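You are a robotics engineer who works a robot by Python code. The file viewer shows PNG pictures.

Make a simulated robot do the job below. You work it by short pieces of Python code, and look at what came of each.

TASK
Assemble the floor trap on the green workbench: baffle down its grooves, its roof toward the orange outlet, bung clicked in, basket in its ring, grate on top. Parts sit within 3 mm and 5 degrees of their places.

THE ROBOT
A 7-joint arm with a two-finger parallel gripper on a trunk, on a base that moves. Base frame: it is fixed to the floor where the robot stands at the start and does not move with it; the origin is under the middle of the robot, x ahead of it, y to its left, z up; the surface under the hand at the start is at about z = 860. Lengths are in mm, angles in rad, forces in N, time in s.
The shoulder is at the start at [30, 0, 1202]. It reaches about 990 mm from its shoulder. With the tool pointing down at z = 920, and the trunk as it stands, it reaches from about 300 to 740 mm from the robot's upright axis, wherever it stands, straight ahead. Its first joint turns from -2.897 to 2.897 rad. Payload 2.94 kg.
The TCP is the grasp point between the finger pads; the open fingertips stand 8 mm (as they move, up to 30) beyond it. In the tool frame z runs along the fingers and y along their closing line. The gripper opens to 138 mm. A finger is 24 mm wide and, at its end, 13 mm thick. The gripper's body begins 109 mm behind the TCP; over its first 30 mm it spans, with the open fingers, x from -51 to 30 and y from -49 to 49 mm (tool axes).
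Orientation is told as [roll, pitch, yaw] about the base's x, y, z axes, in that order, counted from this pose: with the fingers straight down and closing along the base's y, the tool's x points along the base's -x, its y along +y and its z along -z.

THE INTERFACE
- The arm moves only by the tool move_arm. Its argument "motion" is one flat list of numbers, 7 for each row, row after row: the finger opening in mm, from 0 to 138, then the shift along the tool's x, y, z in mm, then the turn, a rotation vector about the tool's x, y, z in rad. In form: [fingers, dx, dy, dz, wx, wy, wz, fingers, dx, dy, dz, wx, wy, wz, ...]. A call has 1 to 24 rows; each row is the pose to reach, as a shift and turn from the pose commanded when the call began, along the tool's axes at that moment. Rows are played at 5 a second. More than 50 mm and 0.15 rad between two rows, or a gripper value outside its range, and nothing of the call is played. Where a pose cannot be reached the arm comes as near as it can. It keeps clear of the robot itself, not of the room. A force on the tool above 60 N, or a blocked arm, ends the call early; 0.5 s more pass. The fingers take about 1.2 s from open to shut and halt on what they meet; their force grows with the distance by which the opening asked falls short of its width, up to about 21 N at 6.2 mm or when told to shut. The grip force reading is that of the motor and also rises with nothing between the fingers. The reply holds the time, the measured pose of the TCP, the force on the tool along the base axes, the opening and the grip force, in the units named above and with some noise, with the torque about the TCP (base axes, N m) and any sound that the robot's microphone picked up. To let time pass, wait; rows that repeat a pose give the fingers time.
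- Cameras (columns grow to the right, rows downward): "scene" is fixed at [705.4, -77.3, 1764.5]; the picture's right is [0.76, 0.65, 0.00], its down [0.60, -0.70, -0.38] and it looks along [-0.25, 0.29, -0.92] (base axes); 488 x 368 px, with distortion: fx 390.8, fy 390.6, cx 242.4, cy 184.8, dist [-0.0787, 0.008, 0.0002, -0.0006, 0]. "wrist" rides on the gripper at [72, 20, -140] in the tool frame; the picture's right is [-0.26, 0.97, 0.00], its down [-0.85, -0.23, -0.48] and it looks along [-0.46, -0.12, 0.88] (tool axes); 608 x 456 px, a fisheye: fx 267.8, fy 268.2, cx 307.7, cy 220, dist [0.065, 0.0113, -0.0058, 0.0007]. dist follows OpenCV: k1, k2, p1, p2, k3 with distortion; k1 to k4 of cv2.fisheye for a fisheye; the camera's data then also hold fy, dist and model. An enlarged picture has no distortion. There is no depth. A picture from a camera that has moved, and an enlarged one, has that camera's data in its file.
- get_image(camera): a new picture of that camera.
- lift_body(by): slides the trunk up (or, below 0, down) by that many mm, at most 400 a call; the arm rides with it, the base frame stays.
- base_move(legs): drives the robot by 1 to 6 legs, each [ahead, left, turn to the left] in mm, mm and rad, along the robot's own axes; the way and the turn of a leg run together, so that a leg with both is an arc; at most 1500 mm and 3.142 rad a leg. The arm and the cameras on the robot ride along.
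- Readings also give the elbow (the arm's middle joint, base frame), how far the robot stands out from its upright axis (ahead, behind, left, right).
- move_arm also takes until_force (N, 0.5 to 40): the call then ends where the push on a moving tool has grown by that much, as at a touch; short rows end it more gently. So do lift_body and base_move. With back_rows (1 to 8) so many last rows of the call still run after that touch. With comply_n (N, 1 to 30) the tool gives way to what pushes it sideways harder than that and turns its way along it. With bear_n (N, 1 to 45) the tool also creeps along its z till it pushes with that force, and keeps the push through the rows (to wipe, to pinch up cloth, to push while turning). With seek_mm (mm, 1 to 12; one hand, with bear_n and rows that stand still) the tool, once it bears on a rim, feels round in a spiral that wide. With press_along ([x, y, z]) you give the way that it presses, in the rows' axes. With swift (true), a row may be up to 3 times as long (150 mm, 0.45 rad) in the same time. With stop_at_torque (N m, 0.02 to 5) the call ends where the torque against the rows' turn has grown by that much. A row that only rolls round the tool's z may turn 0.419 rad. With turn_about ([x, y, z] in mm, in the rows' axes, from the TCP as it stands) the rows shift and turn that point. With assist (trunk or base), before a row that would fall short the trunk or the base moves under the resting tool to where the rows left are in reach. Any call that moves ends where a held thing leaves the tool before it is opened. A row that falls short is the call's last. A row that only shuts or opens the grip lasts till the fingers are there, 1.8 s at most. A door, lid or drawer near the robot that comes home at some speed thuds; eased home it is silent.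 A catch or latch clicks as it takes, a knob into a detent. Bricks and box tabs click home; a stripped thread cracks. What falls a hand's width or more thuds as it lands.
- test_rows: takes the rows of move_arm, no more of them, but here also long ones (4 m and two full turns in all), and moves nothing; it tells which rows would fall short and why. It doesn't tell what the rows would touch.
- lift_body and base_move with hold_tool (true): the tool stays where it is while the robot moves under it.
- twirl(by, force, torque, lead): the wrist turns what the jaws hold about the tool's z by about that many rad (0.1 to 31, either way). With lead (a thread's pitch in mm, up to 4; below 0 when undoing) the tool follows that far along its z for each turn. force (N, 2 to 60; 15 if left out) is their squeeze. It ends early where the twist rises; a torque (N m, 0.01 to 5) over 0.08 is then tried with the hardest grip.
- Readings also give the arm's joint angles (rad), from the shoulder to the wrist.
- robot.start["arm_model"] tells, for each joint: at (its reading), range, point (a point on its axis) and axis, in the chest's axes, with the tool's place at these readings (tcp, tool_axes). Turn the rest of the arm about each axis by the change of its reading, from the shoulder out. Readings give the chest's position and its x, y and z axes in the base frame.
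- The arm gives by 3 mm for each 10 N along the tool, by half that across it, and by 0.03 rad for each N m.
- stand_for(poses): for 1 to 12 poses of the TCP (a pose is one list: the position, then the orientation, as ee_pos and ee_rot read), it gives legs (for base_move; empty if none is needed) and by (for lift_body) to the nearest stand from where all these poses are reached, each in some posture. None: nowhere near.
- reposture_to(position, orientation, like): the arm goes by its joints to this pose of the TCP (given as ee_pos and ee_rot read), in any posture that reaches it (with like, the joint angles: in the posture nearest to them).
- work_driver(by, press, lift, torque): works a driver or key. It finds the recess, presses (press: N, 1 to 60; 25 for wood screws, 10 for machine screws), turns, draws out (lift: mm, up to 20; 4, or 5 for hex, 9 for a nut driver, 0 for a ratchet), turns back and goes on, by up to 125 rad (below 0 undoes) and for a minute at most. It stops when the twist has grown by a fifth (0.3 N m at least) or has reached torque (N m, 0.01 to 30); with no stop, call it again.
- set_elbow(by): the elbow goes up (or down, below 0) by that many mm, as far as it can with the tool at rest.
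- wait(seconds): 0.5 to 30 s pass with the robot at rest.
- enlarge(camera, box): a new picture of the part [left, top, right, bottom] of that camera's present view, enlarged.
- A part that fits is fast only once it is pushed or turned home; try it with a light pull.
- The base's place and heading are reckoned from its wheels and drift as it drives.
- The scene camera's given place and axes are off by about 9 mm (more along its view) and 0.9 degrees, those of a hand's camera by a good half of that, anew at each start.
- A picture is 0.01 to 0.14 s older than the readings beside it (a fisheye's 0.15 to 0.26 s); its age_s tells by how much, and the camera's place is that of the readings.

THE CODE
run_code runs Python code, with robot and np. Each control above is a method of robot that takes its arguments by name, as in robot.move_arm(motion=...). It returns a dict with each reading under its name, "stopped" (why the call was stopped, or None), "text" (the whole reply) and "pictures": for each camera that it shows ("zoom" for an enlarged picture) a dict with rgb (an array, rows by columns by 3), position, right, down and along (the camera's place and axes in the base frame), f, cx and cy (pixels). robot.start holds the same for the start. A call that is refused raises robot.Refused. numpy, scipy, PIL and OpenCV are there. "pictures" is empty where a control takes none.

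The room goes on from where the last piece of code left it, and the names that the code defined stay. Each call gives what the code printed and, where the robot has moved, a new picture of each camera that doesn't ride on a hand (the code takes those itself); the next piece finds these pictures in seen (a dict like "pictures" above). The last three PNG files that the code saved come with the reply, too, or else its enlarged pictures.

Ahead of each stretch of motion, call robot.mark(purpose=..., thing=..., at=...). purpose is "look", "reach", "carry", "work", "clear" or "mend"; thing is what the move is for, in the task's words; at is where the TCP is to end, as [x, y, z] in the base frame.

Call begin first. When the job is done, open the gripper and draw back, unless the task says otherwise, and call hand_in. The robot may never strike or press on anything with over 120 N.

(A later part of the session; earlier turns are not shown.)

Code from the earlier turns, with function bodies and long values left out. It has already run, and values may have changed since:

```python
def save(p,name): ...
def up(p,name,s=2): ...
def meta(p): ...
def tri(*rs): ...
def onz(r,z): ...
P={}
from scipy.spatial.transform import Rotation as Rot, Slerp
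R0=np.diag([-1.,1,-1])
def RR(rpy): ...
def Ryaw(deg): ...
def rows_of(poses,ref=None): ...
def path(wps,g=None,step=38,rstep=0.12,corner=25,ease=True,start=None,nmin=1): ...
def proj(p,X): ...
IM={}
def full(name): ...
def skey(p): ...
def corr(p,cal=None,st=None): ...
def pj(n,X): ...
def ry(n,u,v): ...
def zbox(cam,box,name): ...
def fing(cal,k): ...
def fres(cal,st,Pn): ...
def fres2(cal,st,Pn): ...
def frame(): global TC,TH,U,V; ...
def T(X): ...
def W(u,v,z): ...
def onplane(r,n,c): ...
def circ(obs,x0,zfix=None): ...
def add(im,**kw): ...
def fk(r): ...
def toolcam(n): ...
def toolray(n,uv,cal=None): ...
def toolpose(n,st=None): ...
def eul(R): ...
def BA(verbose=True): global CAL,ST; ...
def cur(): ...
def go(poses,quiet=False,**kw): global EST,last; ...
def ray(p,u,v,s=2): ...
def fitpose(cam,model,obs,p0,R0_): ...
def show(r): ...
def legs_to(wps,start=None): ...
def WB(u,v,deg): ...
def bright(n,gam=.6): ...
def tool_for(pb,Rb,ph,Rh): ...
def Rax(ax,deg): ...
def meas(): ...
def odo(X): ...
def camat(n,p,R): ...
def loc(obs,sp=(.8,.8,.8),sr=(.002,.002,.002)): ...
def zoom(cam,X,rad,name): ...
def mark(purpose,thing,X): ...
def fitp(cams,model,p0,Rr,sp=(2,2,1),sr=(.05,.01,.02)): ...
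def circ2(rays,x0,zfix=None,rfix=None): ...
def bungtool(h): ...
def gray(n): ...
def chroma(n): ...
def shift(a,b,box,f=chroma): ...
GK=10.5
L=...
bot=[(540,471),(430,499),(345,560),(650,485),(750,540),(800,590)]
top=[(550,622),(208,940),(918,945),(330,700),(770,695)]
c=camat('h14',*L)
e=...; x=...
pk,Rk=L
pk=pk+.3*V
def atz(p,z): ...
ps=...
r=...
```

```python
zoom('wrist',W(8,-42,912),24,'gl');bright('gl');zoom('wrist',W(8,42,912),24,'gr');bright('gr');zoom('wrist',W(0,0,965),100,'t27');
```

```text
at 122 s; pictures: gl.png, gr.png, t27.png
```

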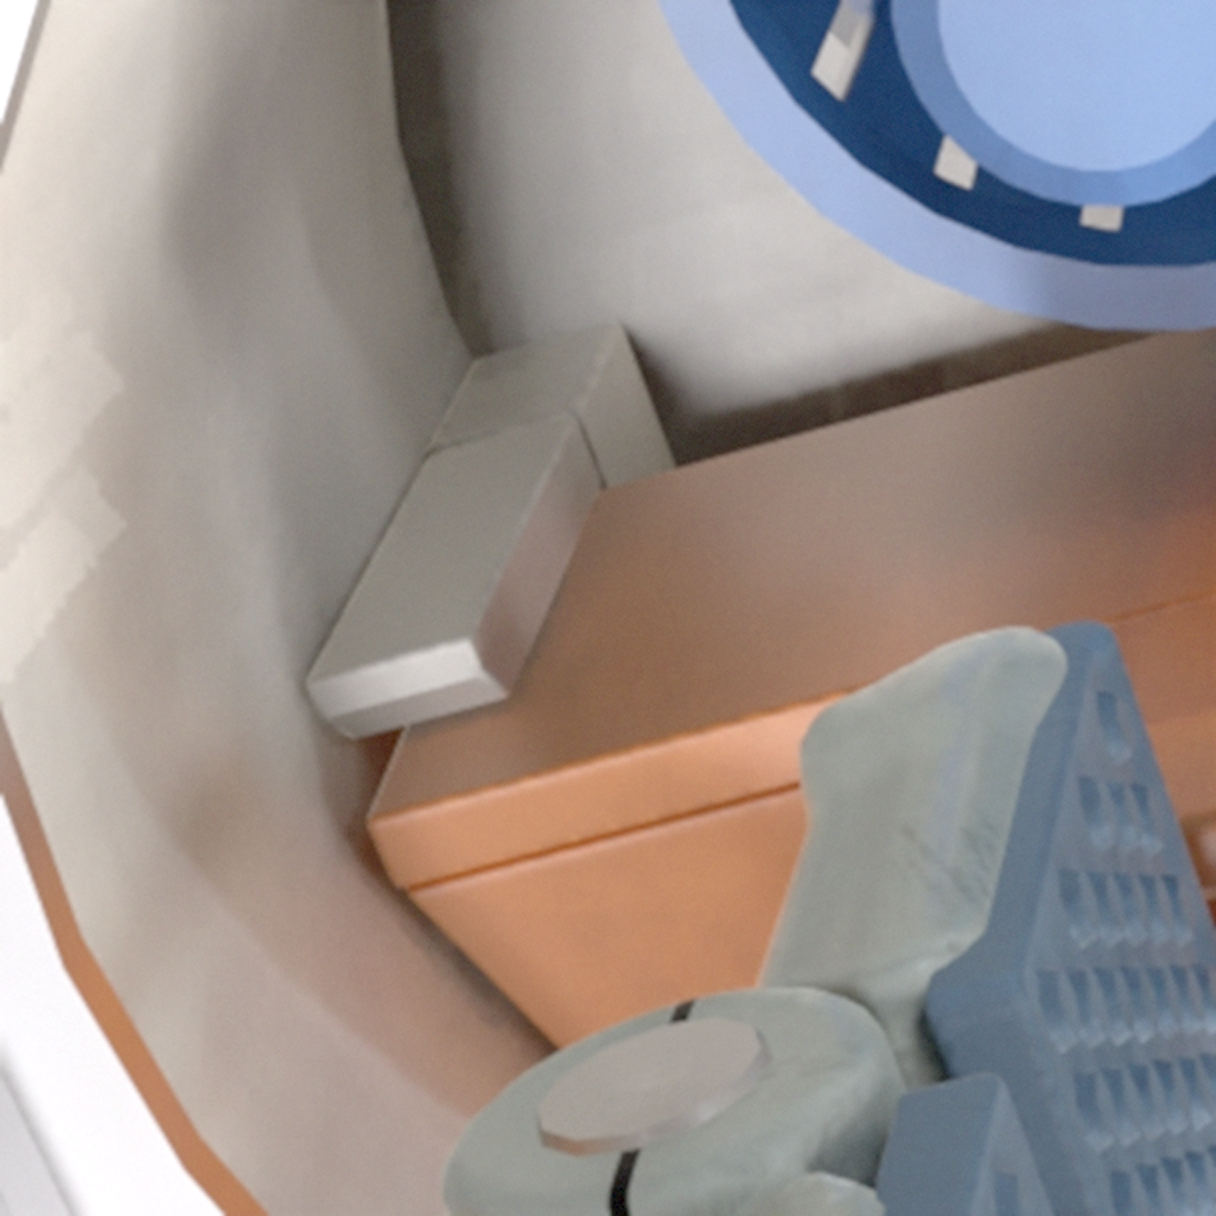

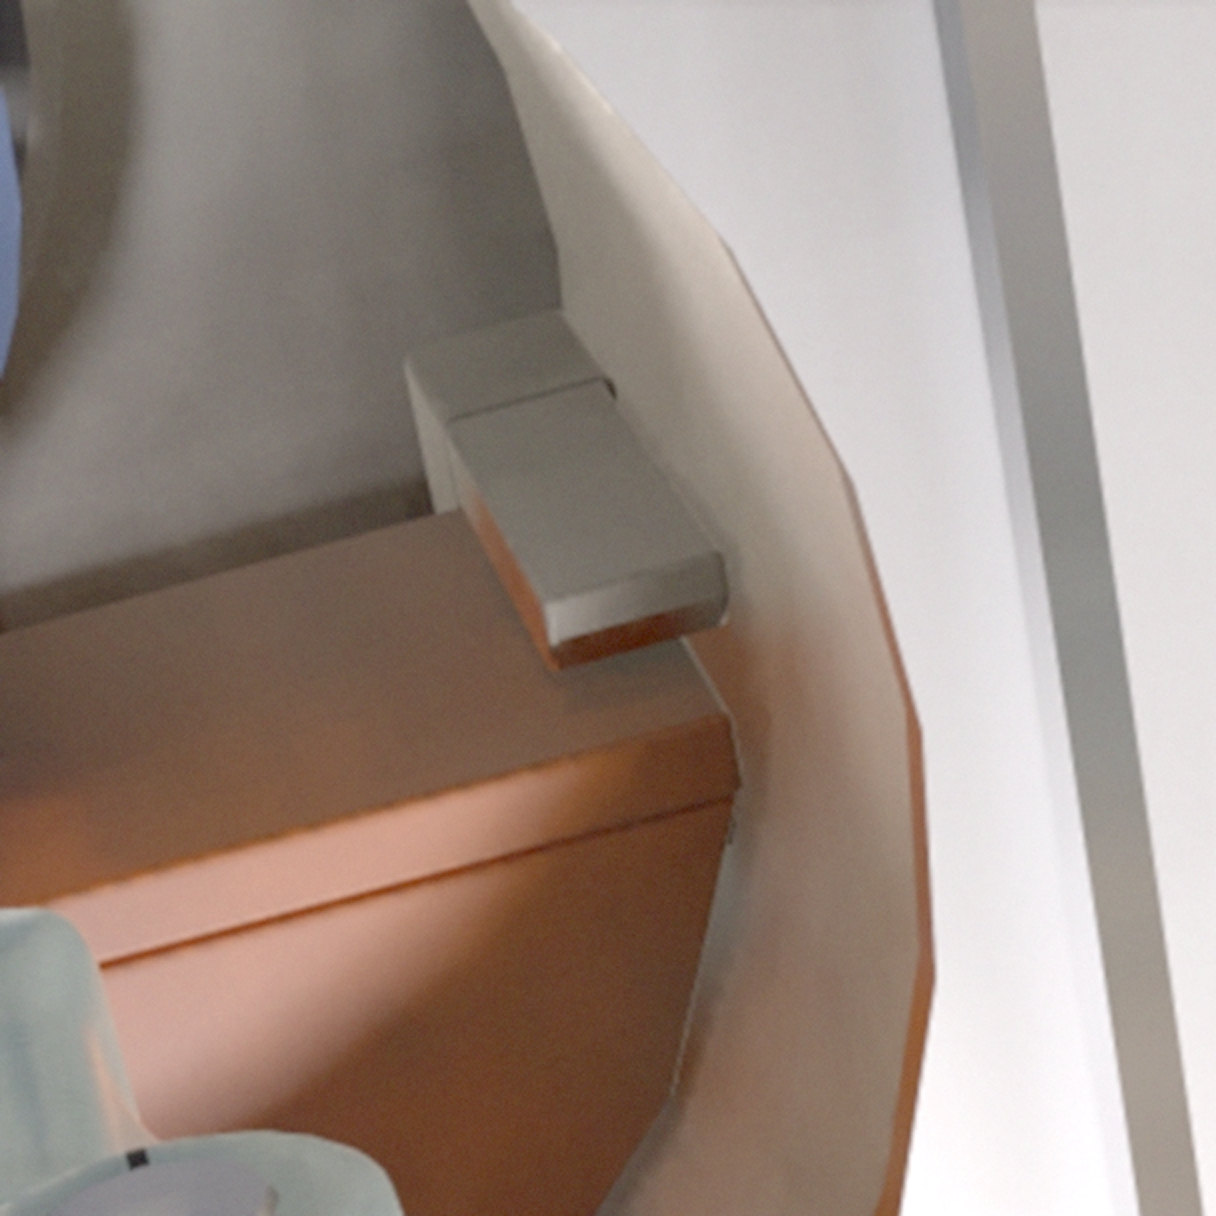

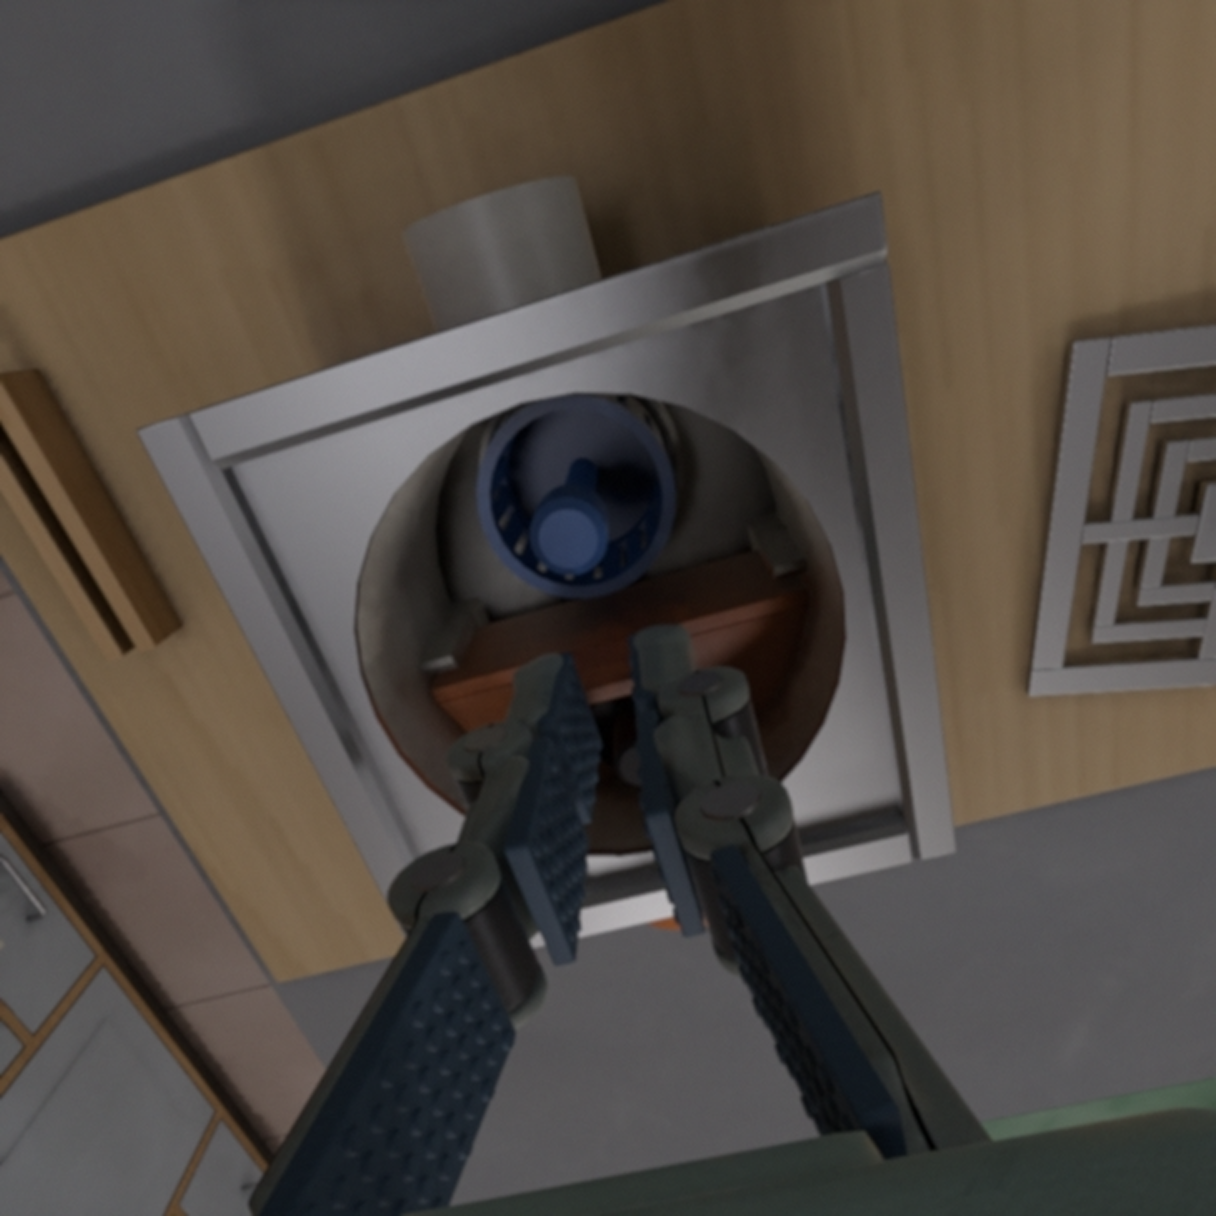

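```python
L=loc({'t27':dict(A=(881,192),B=(958,853),D=(137,430),g4=(1072,342),g3=(1029,697))},sp=(2,2,.8),sr=(.002,.002,.004))
print('basket knob',T(tri(ray(camat('t27',*L),568,538),ry('s26',400,328))[0]))
G=np.array([P[n] for n in('g1','g2','g3','g4')]);GC=G.mean(0)
gx=G[1]-G[0]+G[2]-G[3];gy=G[0]-G[3]+G[1]-G[2];gx/=np.linalg.norm(gx);gy/=np.linalg.norm(gy);gn=np.cross(gx,gy)
RG=Rot.from_matrix(np.c_[gx,gy,gn]).as_matrix();gn=RG[:,2]
print(T(GC),np.degrees(np.arccos(gn[2])),[RG.T@(P[n]-GC) for n in('g1','g2','g3','g4','gk')])
Rgr=RG@R0;gg=GC+34*gn
EST=L;pc,Rc=L
ps=[(pc+[0,0,10],Rc,13)]
ps+=path([(W(12,8,1024),Rc,18),(W(40,150,1020),Rgr,30),(gg+36*gn,Rgr,30)],g=13,start=ps[-1][:2],step=30,corner=18)
t=robot.test_rows(motion=rows_of(ps+[(gg,Rgr,30),(gg+[0,0,120],Rgr,30)]))['text'];print(len(ps),t)
print(np.array([T(p) for p,_,_ in ps]))
if t.startswith('every'):
    mark('reach','grate',gg);r=go(ps)
    zoom('wrist',GC,95,'g28');zbox('scene',[262,200,344,288],'s28')
    print('baffle end',shift('s20','s28',(530,190,620,260)),'tab',shift('s20','s28',(505,295,558,440),gray),'rim',shift('s20','s28',(270,25,340,100),gray))
```

```text
loc [ 0.96 -1.25 -1.05] [0.64 0.82 0.78] res [-0.6  0.4 -0.3 -1.6 -0.4  0.2  2.   1.8 -0.1 -1.5]
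tool T [ 10.7   -0.84 988.92] [ 0.39  0.04 29.27]
basket knob [-24.08  -0.04 959.37]
[ 44.7  186.06 875.76] 6.495749344480679 [array([-54.71,  54.72,  -0.22]), array([54.75, 54.59,  0.22]), array([ 54.71, -54.54,  -0.22]), array([-54.75, -54.77,   0.22]), array([-0.41, -0.13, 12.39])]
11 every row is in reach
[[  10.7    -0.84  998.92]
 [  11.4     3.88 1011.96]
 [  14.99   23.14 1023.34]
 [  20.36   50.38 1022.81]
 [  25.76   77.77 1022.03]
 [  31.16  105.17 1021.26]
 [  36.56  132.55 1020.47]
 [  40.51  152.85 1009.47]
 [  42.46  163.41  984.43]
 [  44.27  173.24  958.35]
 [  45.17  178.16  945.31]]
clock: 124.3
ee_pos: [609.5, 329.2, 946.1]
ee_rot: [0.109, 0.03, 0.38]
ft_force: [-0.2, 0.1, -0.2]
ft_torque: [0.0, 0.03, -0.04]
finger_gap: 28.1
grip_force: 0.0
joint angles: [-0.576, 1.145, 0.258, 0.787, -0.129, 1.22, 0.351]
joints allow a turn about the tool's z of: [2.967, -3.665] 
stopped: None T meas [ 46.33 178.08 946.1 ] T est [ 45.17 178.16 945.31]
baffle end (array([ 0.75, -1.5 ]), 0.986) tab (array([ 1.  , -2.25]), 0.814) rim (array([0.25, 0.25]), 0.966)
at 124 s; pictures: scene, g28.png, s28.png
```

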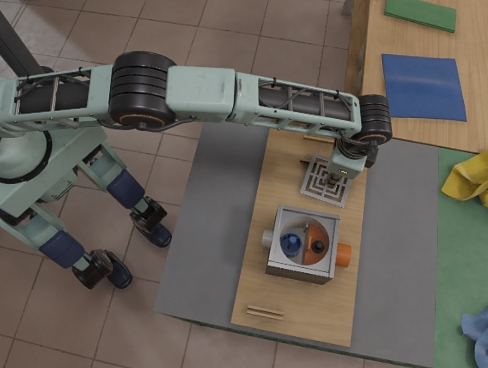

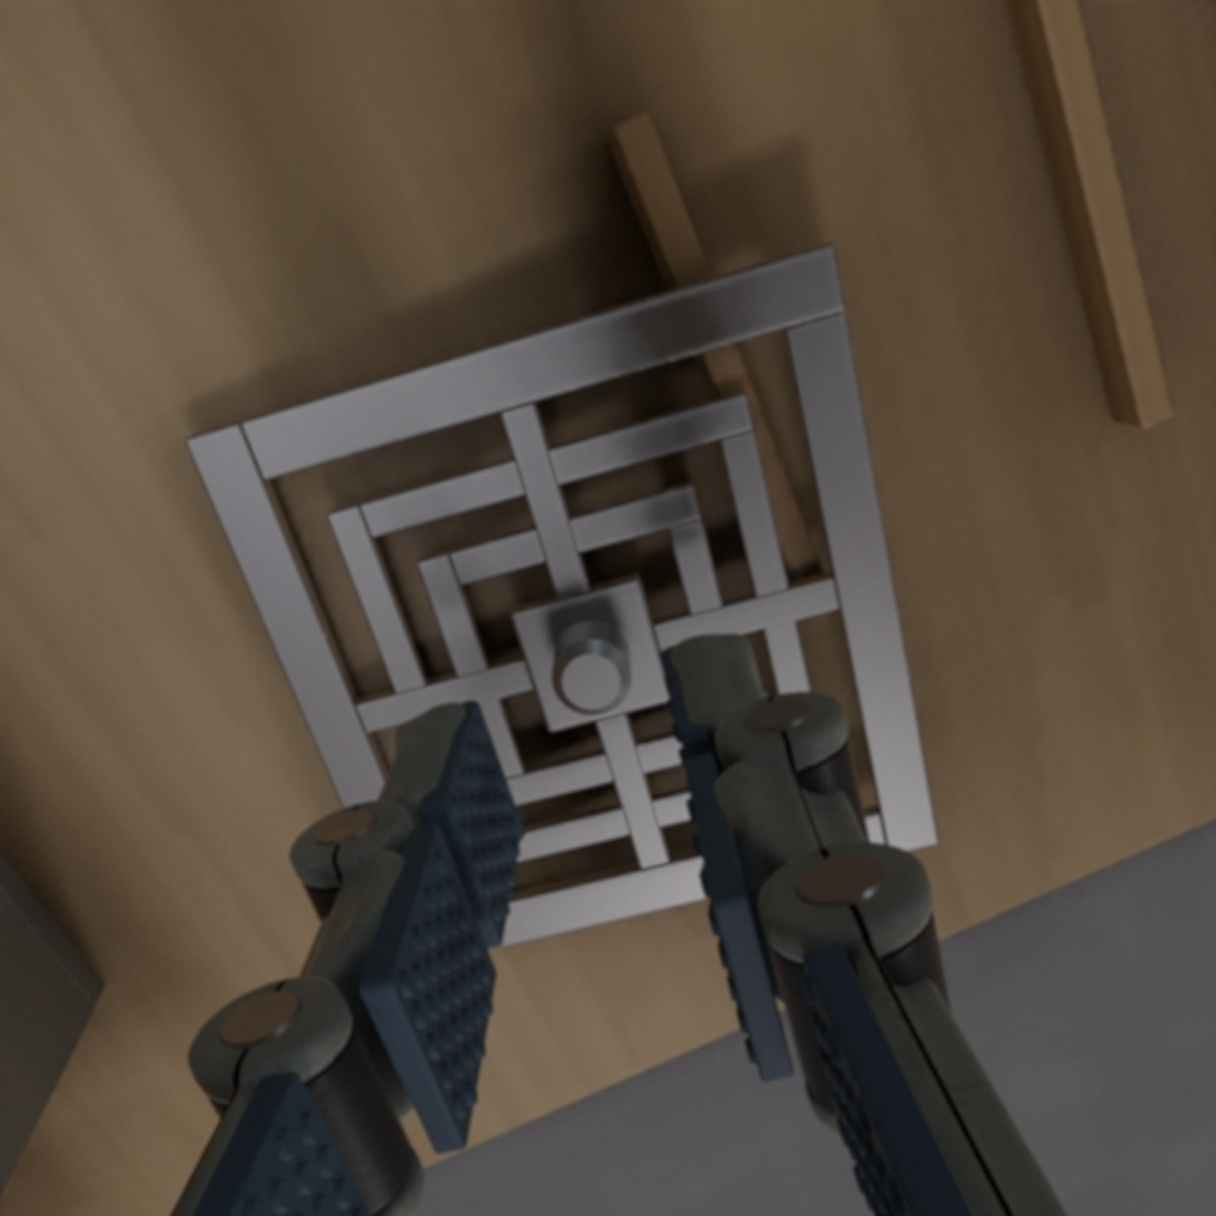

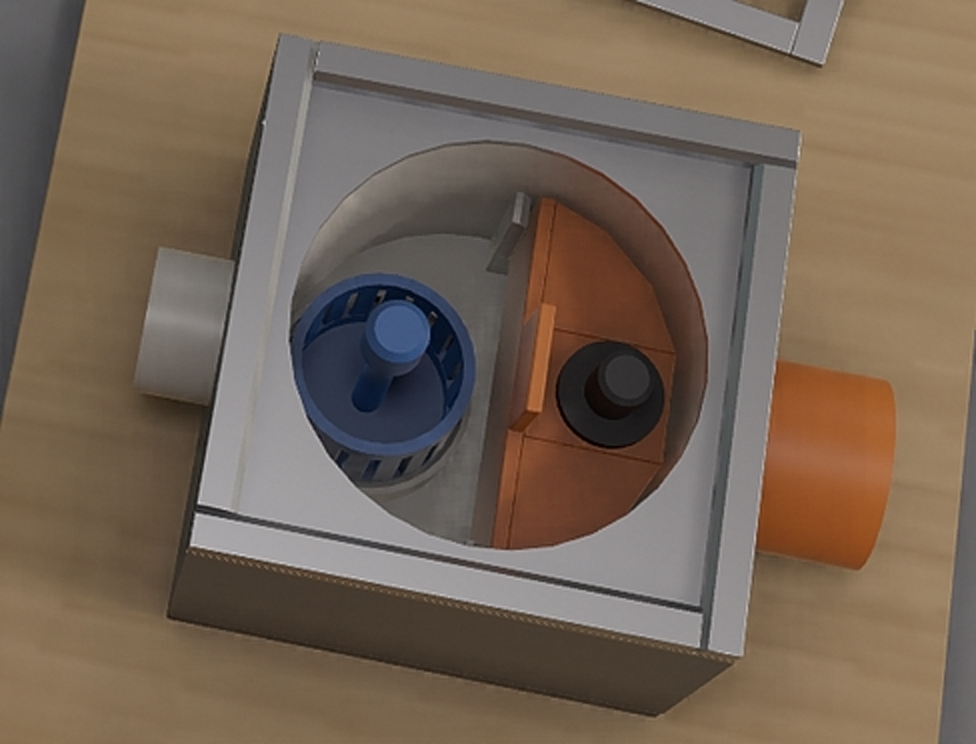

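```python
L=loc({'g28':dict(g1=(833,246),g2=(939,841),g4=(186,442),gk=(590,681),Bb=(104,987),ra=(648,112),rb=(613,127))},sp=(2,2,.8),sr=(.002,.002,.004))
d=L[0]-EST[0];print(d)
if np.linalg.norm(d)<4:
    EST=L;GG=7.5;gg=GC+33.6*gn;mark('reach','grate',gg)
    ps=path([(gg+20*gn,Rgr,28),(gg,Rgr,28)],g=28,step=11,corner=8)
    r=go(ps+[(gg,Rgr,GG)])
    GBX=[190,70,420,300];zbox('wrist',GBX,'h15')
    if not r['stopped'] and 11<r['finger_gap']<17:
        mark('carry','grate',W(0,0,1002))
        r=go([(gg+[0,0,z],Rgr,GG) for z in (4,12,22,30)])
        zbox('wrist',GBX,'h16')
```

```text
loc [-0.6  -1.1  -1.63] [ 0.23  0.27 -0.96] res [-0.5 -1.3 -1.5  0.8 -1.1 -0.5  0.8 -0.6  1.4 -0.4 -0.2  0.5  1.   1. ]
tool T [ 45.1  178.35 945.06] [ 6.24  1.67 20.42]
[-0.15  0.14 -0.25]
clock: 126.7
ee_pos: [608.0, 331.8, 911.1]
ee_rot: [0.114, 0.021, 0.383]
ft_force: [0.3, 0.2, 0.8]
ft_torque: [0.0, 0.01, -0.01]
finger_gap: 13.8
grip_force: 20.3
joint angles: [-0.578, 1.18, 0.253, 0.824, -0.131, 1.14, 0.351]
joints allow a turn about the tool's z of: [2.967, -3.665] 
stopped: None T meas [ 46.36 181.08 911.1 ] T est [ 44.93 182.27 909.14]
clock: 128.0
ee_pos: [608.6, 332.6, 940.5]
ee_rot: [0.113, 0.021, 0.383]
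ft_force: [0.6, 0.5, -2.1]
ft_torque: [-0.03, -0.03, 0.01]
finger_gap: 13.8
grip_force: 20.9
joint angles: [-0.579, 1.145, 0.255, 0.803, -0.127, 1.194, 0.353]
joints allow a turn about the tool's z of: [2.967, -3.665] 
stopped: None T meas [ 47.29 181.46 940.5 ] T est [ 44.93 182.27 939.14]
at 128 s; pictures: scene, h15.png, h16.png
```

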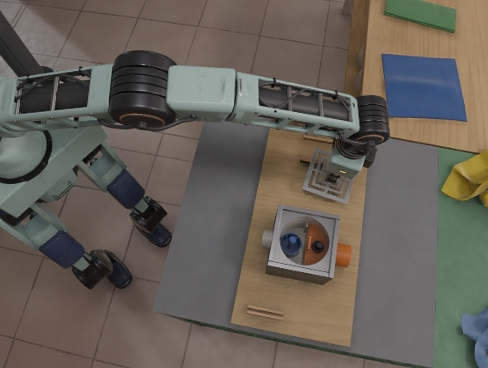

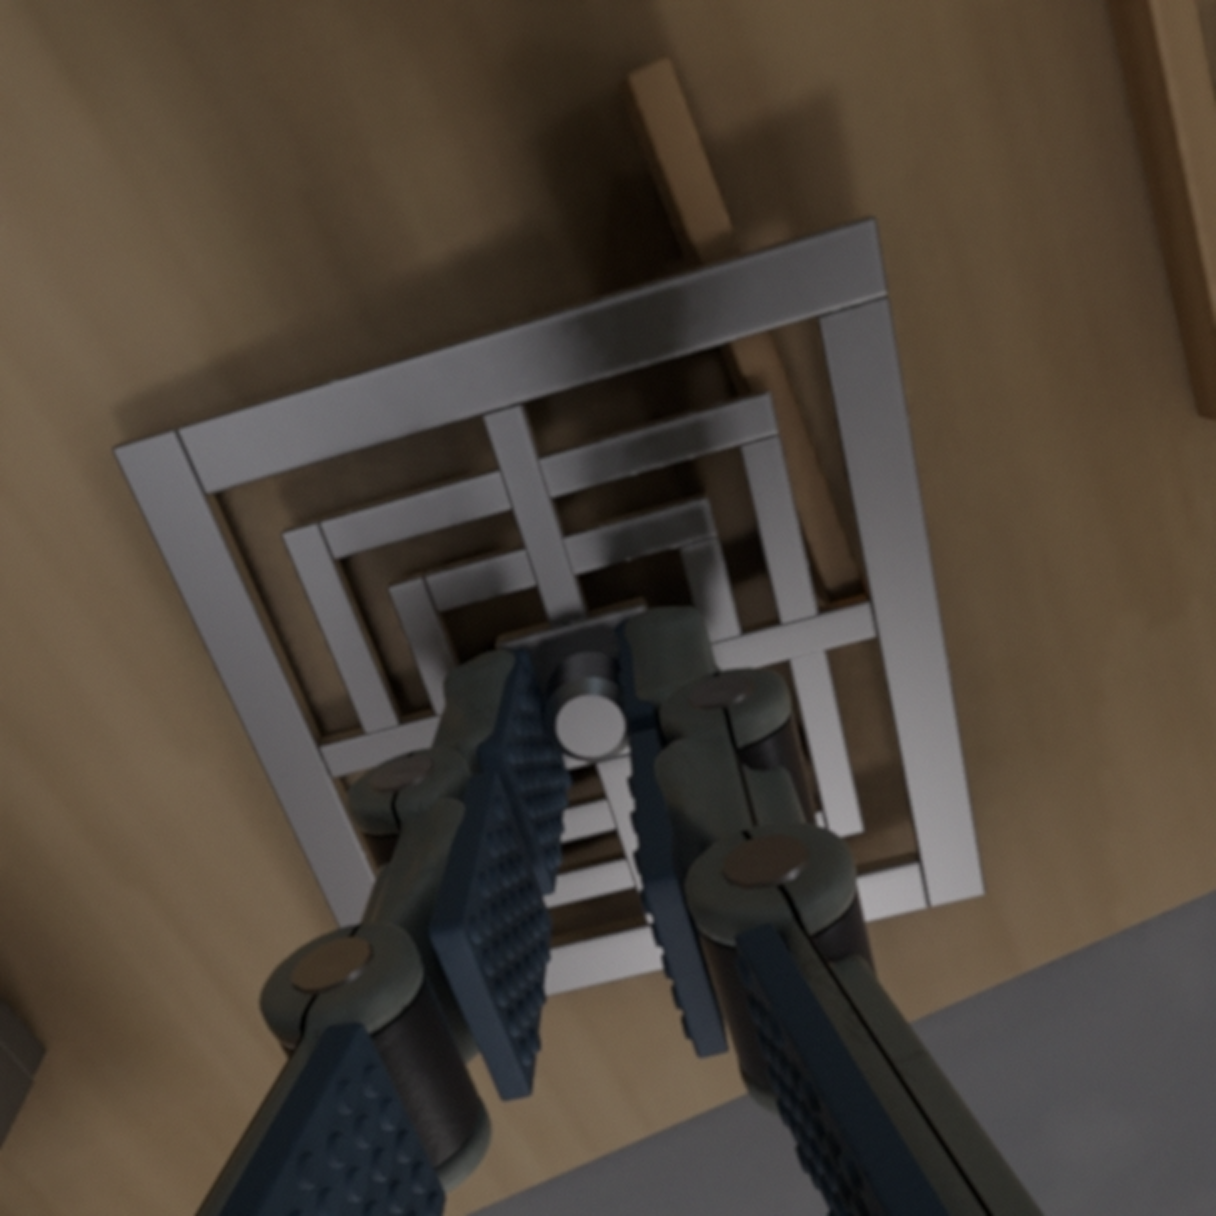

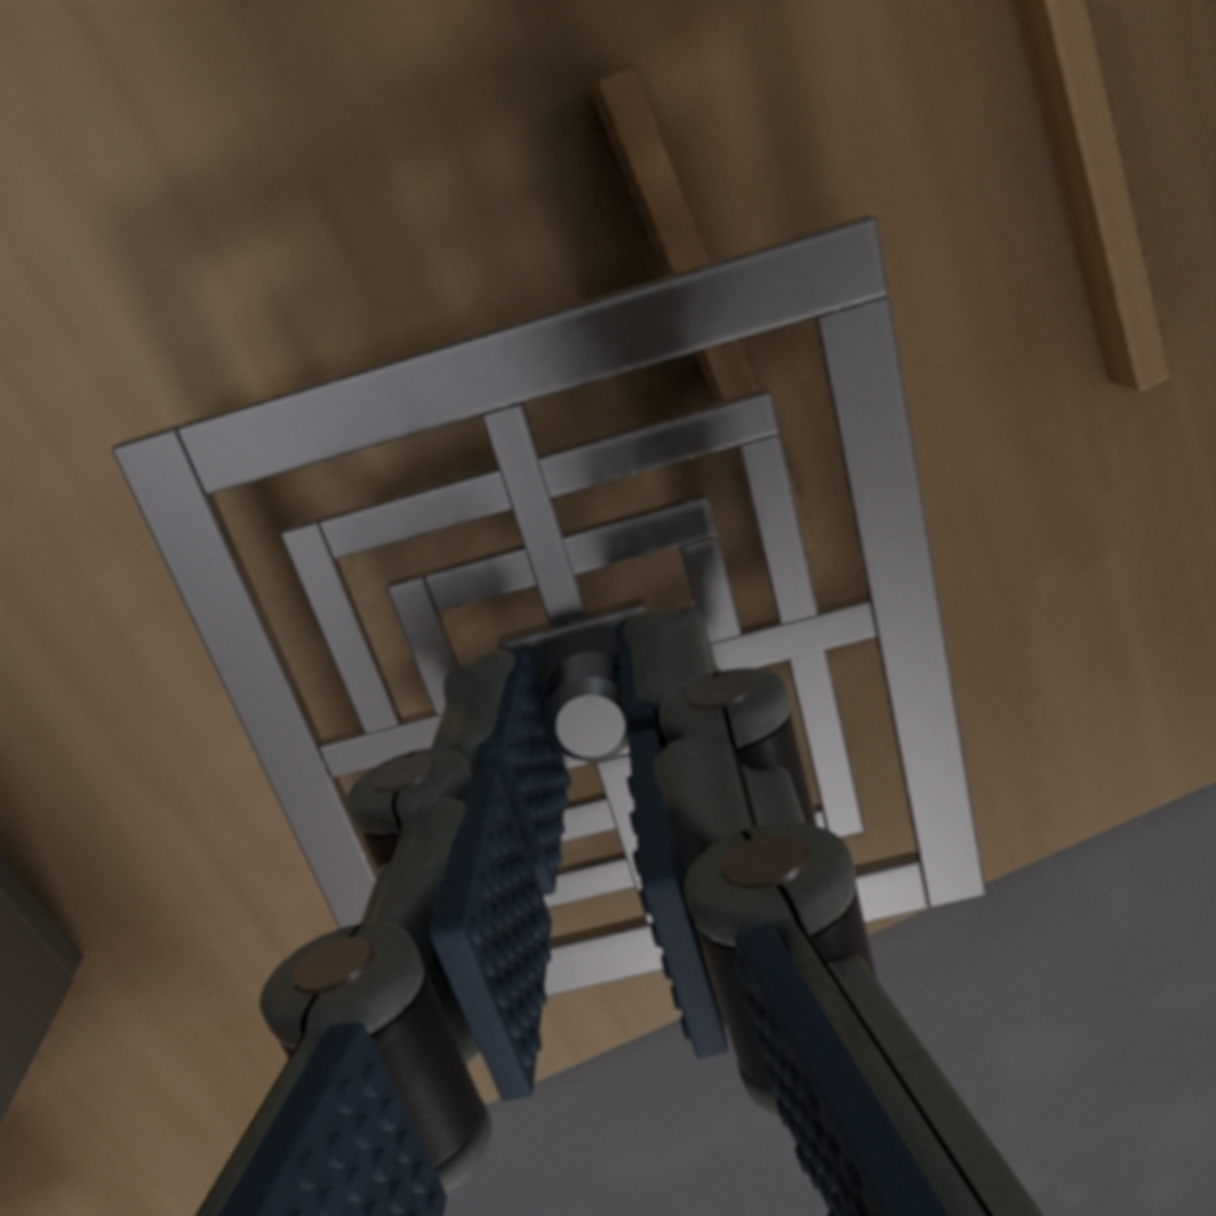

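```python
GM=dict(g1=(-54.7,54.7,0),g2=(54.7,54.7,0),g3=(54.7,-54.7,0),g4=(-54.7,-54.7,0),gk=(0,0,12.3))
gh,Gh=fitp([(corr(toolcam('h16'),None,{}),dict(g1=(875,218),g2=(986,893),g4=(113,450),gk=(590,725)))],GM,np.array([0,0,33.8]),R0,sp=(2,2,1),sr=(.01,.01,.02));print(gh)
Rflat=np.array([U,V,[0,0,1]]).T
pe,Re=tool_for(W(0,0,984),Rflat,gh,Gh)
ps=path([(W(42,160,1032),Slerp([0,1],Rot.from_matrix([Rgr,Re]))(.7).as_matrix(),GG),(W(3,12,1034),Re,GG),(pe,Re,GG)],g=GG,step=22,corner=22)
mark('carry','grate',pe-[0,0,16]);r=go(ps)
zoom('wrist',W(0,0,975),95,'t29');zbox('scene',[262,200,344,288],'s29');
```

```text
fit [-0.15 -0.22  0.3 ] [-0.11  0.02 -0.25] res [-0.6 -0.5 -0.4  0.1  0.1 -0.6  0.8  1.2]
[-0.15 -0.22 34.1 ]
clock: 131.3
ee_pos: [660.5, 153.7, 1018.0]
ee_rot: [-0.004, -0.006, 0.536]
ft_force: [-0.8, -0.3, -1.8]
ft_torque: [-0.04, -0.01, -0.02]
finger_gap: 13.8
grip_force: 21.3
joint angles: [-0.33, 0.852, 0.225, 1.136, -0.183, 1.166, 0.017]
joints allow a turn about the tool's z of: [3.316, -3.316] 
stopped: None T meas [   0.69    1.11 1018.  ] T est [  -0.16    0.28 1018.1 ]
at 131 s; pictures: scene, t29.png, s29.png
```

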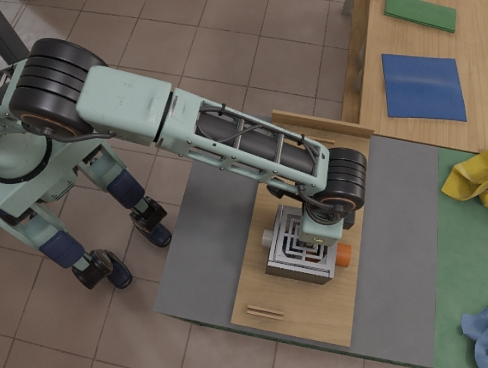

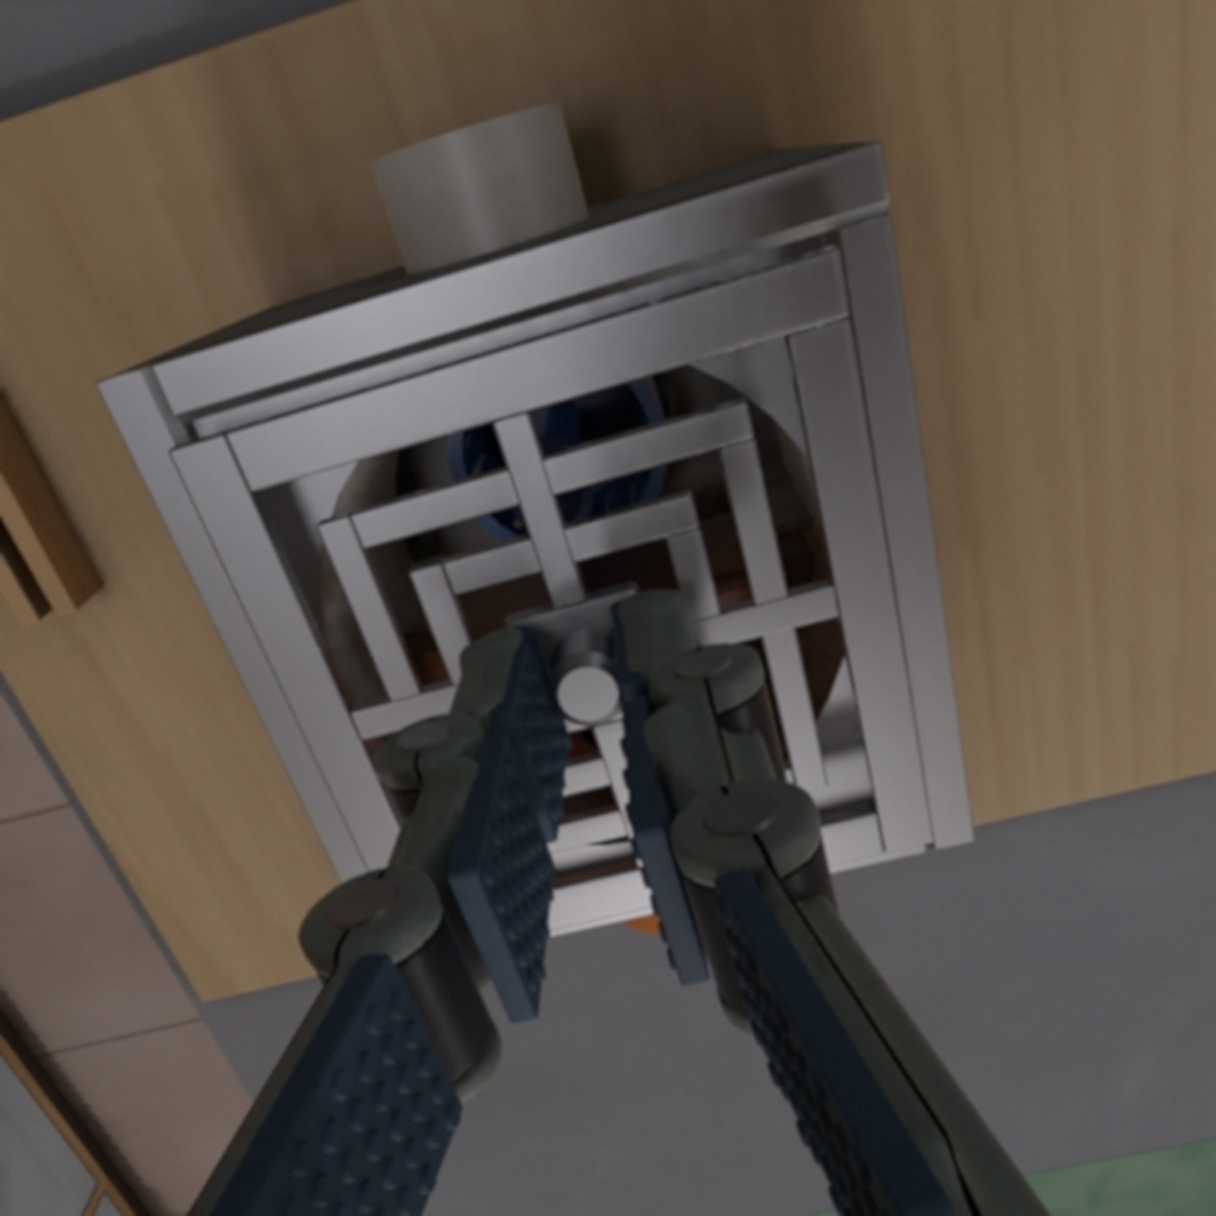

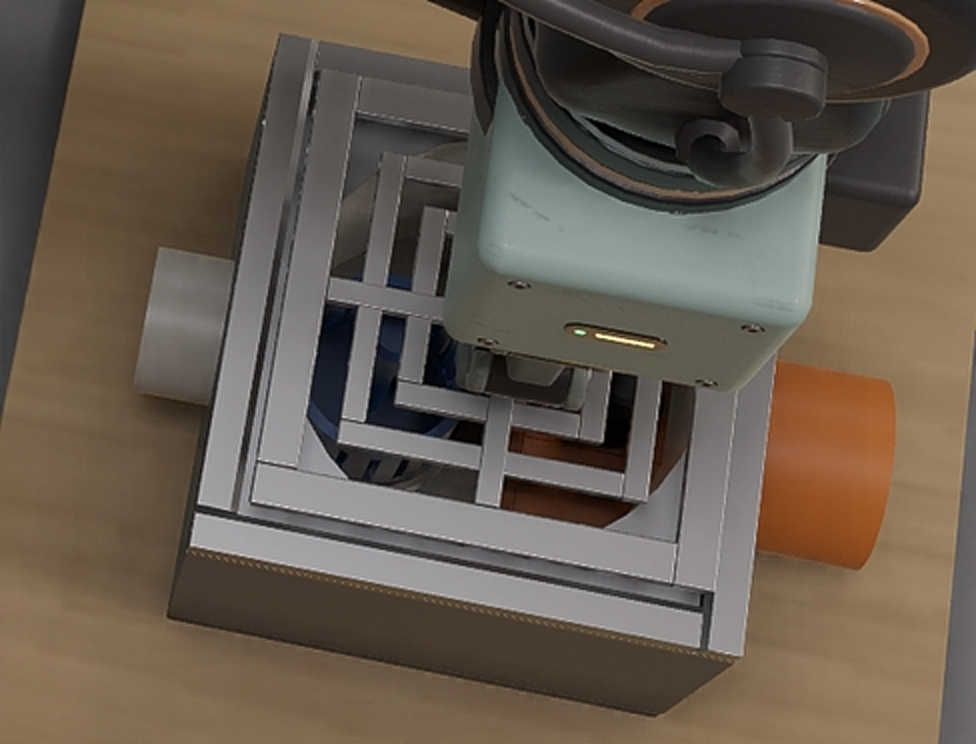

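```python
L=loc({'t29':dict(A=(882,143),B=(974,841),D=(97,384),Ab=(778,150),Db=(262,312))},sp=(2,2,.8),sr=(.002,.002,.004))
pg,Rg_=fitp([(camat('t29',*L),dict(g1=(836,250),g2=(926,850),g4=(170,452),gk=(588,693))),(corr(IM['s29']),dict(g1=(321,68),g4=(251,501),g3=(714,590)))],GM,L[0]+L[1]@gh,L[1]@Gh,sp=(1.5,1.5,1.5),sr=(.01,.01,.01))
rv=np.degrees(Rot.from_matrix(Rg_@Rflat.T).as_rotvec());print('grate',T(pg),rv@U,rv@V,rv[2])
if np.linalg.norm(T(pg)[:2])<3.5 and np.abs(rv).max()<2:
    EST=tool_for(pg,Rg_,gh,Gh)
    ps=[tool_for(W(0,0,z),Rflat,gh,Gh)+(GG,) for z in (981.5,979,976,973,970.5,969,967.5,966,964.5,963)]
    mark('carry','grate',ps[6][0]);r=go(ps,until_force=5)
    print('grate',T(meas()[0]+meas()[1]@gh))
    zoom('wrist',W(0,0,970),95,'t30');zbox('scene',[262,200,344,288],'s30');
```

```text
loc [ 0.19 -0.15 -1.89] [4.99 1.48 0.36] res [-2.2  0.4  1.1 -0.1 -1.7  0.7 -0.7  1.   5.7 -3.3]
tool T [   0.18    0.72 1017.17] [ 0.14 -0.38 29.4 ]
fit [ 0.28 -0.3   0.44] [ 0.07 -0.88 -0.43] res [ 0.8  1.9  5.9 -4.  -1.1 -2.  -1.4  2.6  2.   2.2 -1.7  0.7 -0.7  2.3]
grate [  0.65   0.18 983.51] -0.12943768594518745 -1.1629847164103522 -0.13568048303414948
clock: 133.7
ee_pos: [661.2, 153.5, 1004.0]
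ee_rot: [0.005, 0.013, 0.536]
ft_force: [0.4, -0.2, -2.3]
ft_torque: [-0.02, -0.01, -0.01]
finger_gap: 13.8
grip_force: 20.8
joint angles: [-0.33, 0.881, 0.222, 1.122, -0.183, 1.169, 0.014]
joints allow a turn about the tool's z of: [3.316, -3.316]
stopped in row 10: the force on the tool changed by as much as was asked; the commanded pose now lies on the row's line, as far along as the tool got 
stopped: stopped in row 10: the force on the tool changed by as much as was asked; the commanded pose now lies on the row's line, as far along as the tool got T meas [   1.19    0.58 1004.  ] T est [   1.19    0.58 1004.  ]
grate [  0.9    0.53 969.9 ]
at 134 s; pictures: scene, t30.png, s30.png
```

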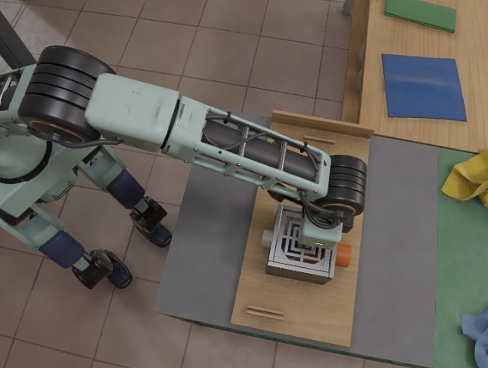

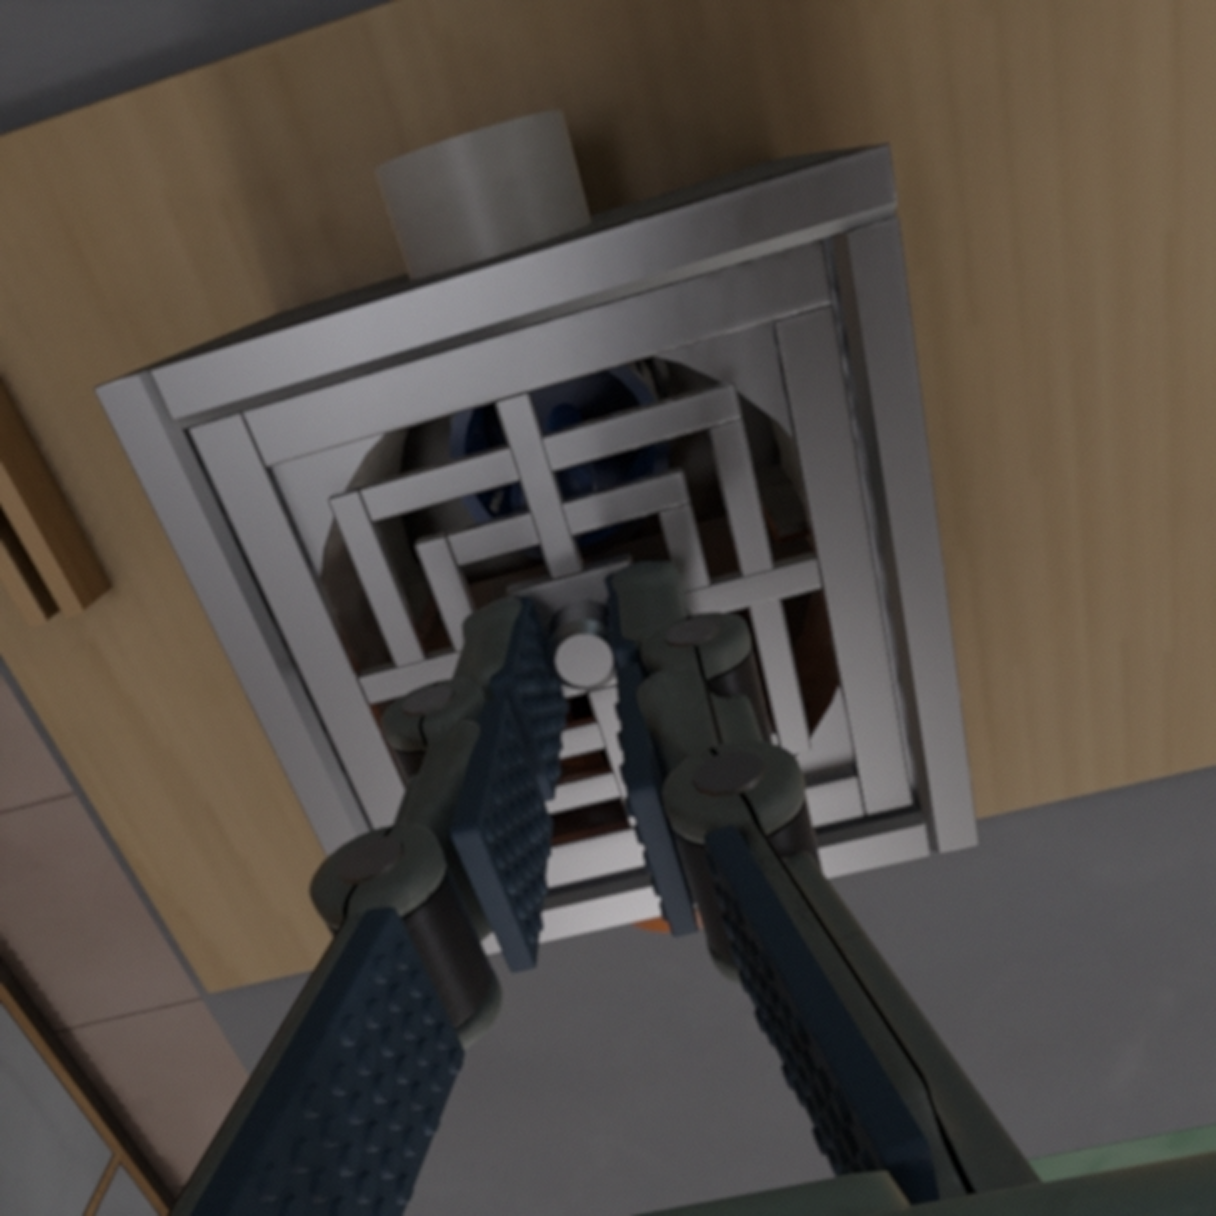

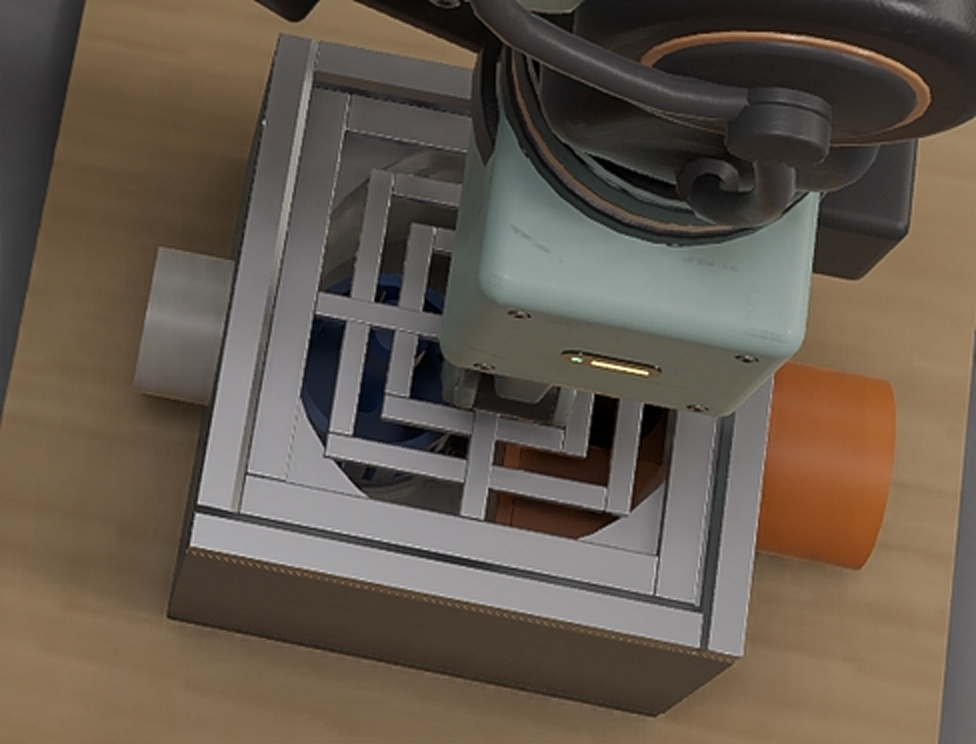

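```python
pc,Rc=EST
pe=W(-150,20,1130);mark('clear','grate',pe)
ps=[(pc,Rc,30),(pc+[0,0,10],Rc,34),(pc+[0,0,30],Rc,45)]
ps+=path([(pc+[0,0,65]-15*U,Rc,65),(pe,Rc,100)],g=45,start=ps[-1][:2],step=36)
r=go(ps)
zoom('wrist',W(0,0,965),95,'t31');zbox('scene',[262,200,344,288],'s31');
```

```text
clock: 136.4
ee_pos: [520.4, 94.6, 1130.1]
ee_rot: [0.0, 0.013, 0.535]
ft_force: [0.3, -0.3, 0.4]
ft_torque: [0.0, 0.03, 0.02]
finger_gap: 100.5
grip_force: 0.1
joint angles: [-0.253, 0.328, 0.265, 1.674, -0.091, 1.164, 0.009]
joints allow a turn about the tool's z of: [3.142, -3.84] 
stopped: None T meas [-149.96   21.72 1130.1 ] T est [-150.   20. 1130.]
at 136 s; pictures: scene, t31.png, s31.png
```

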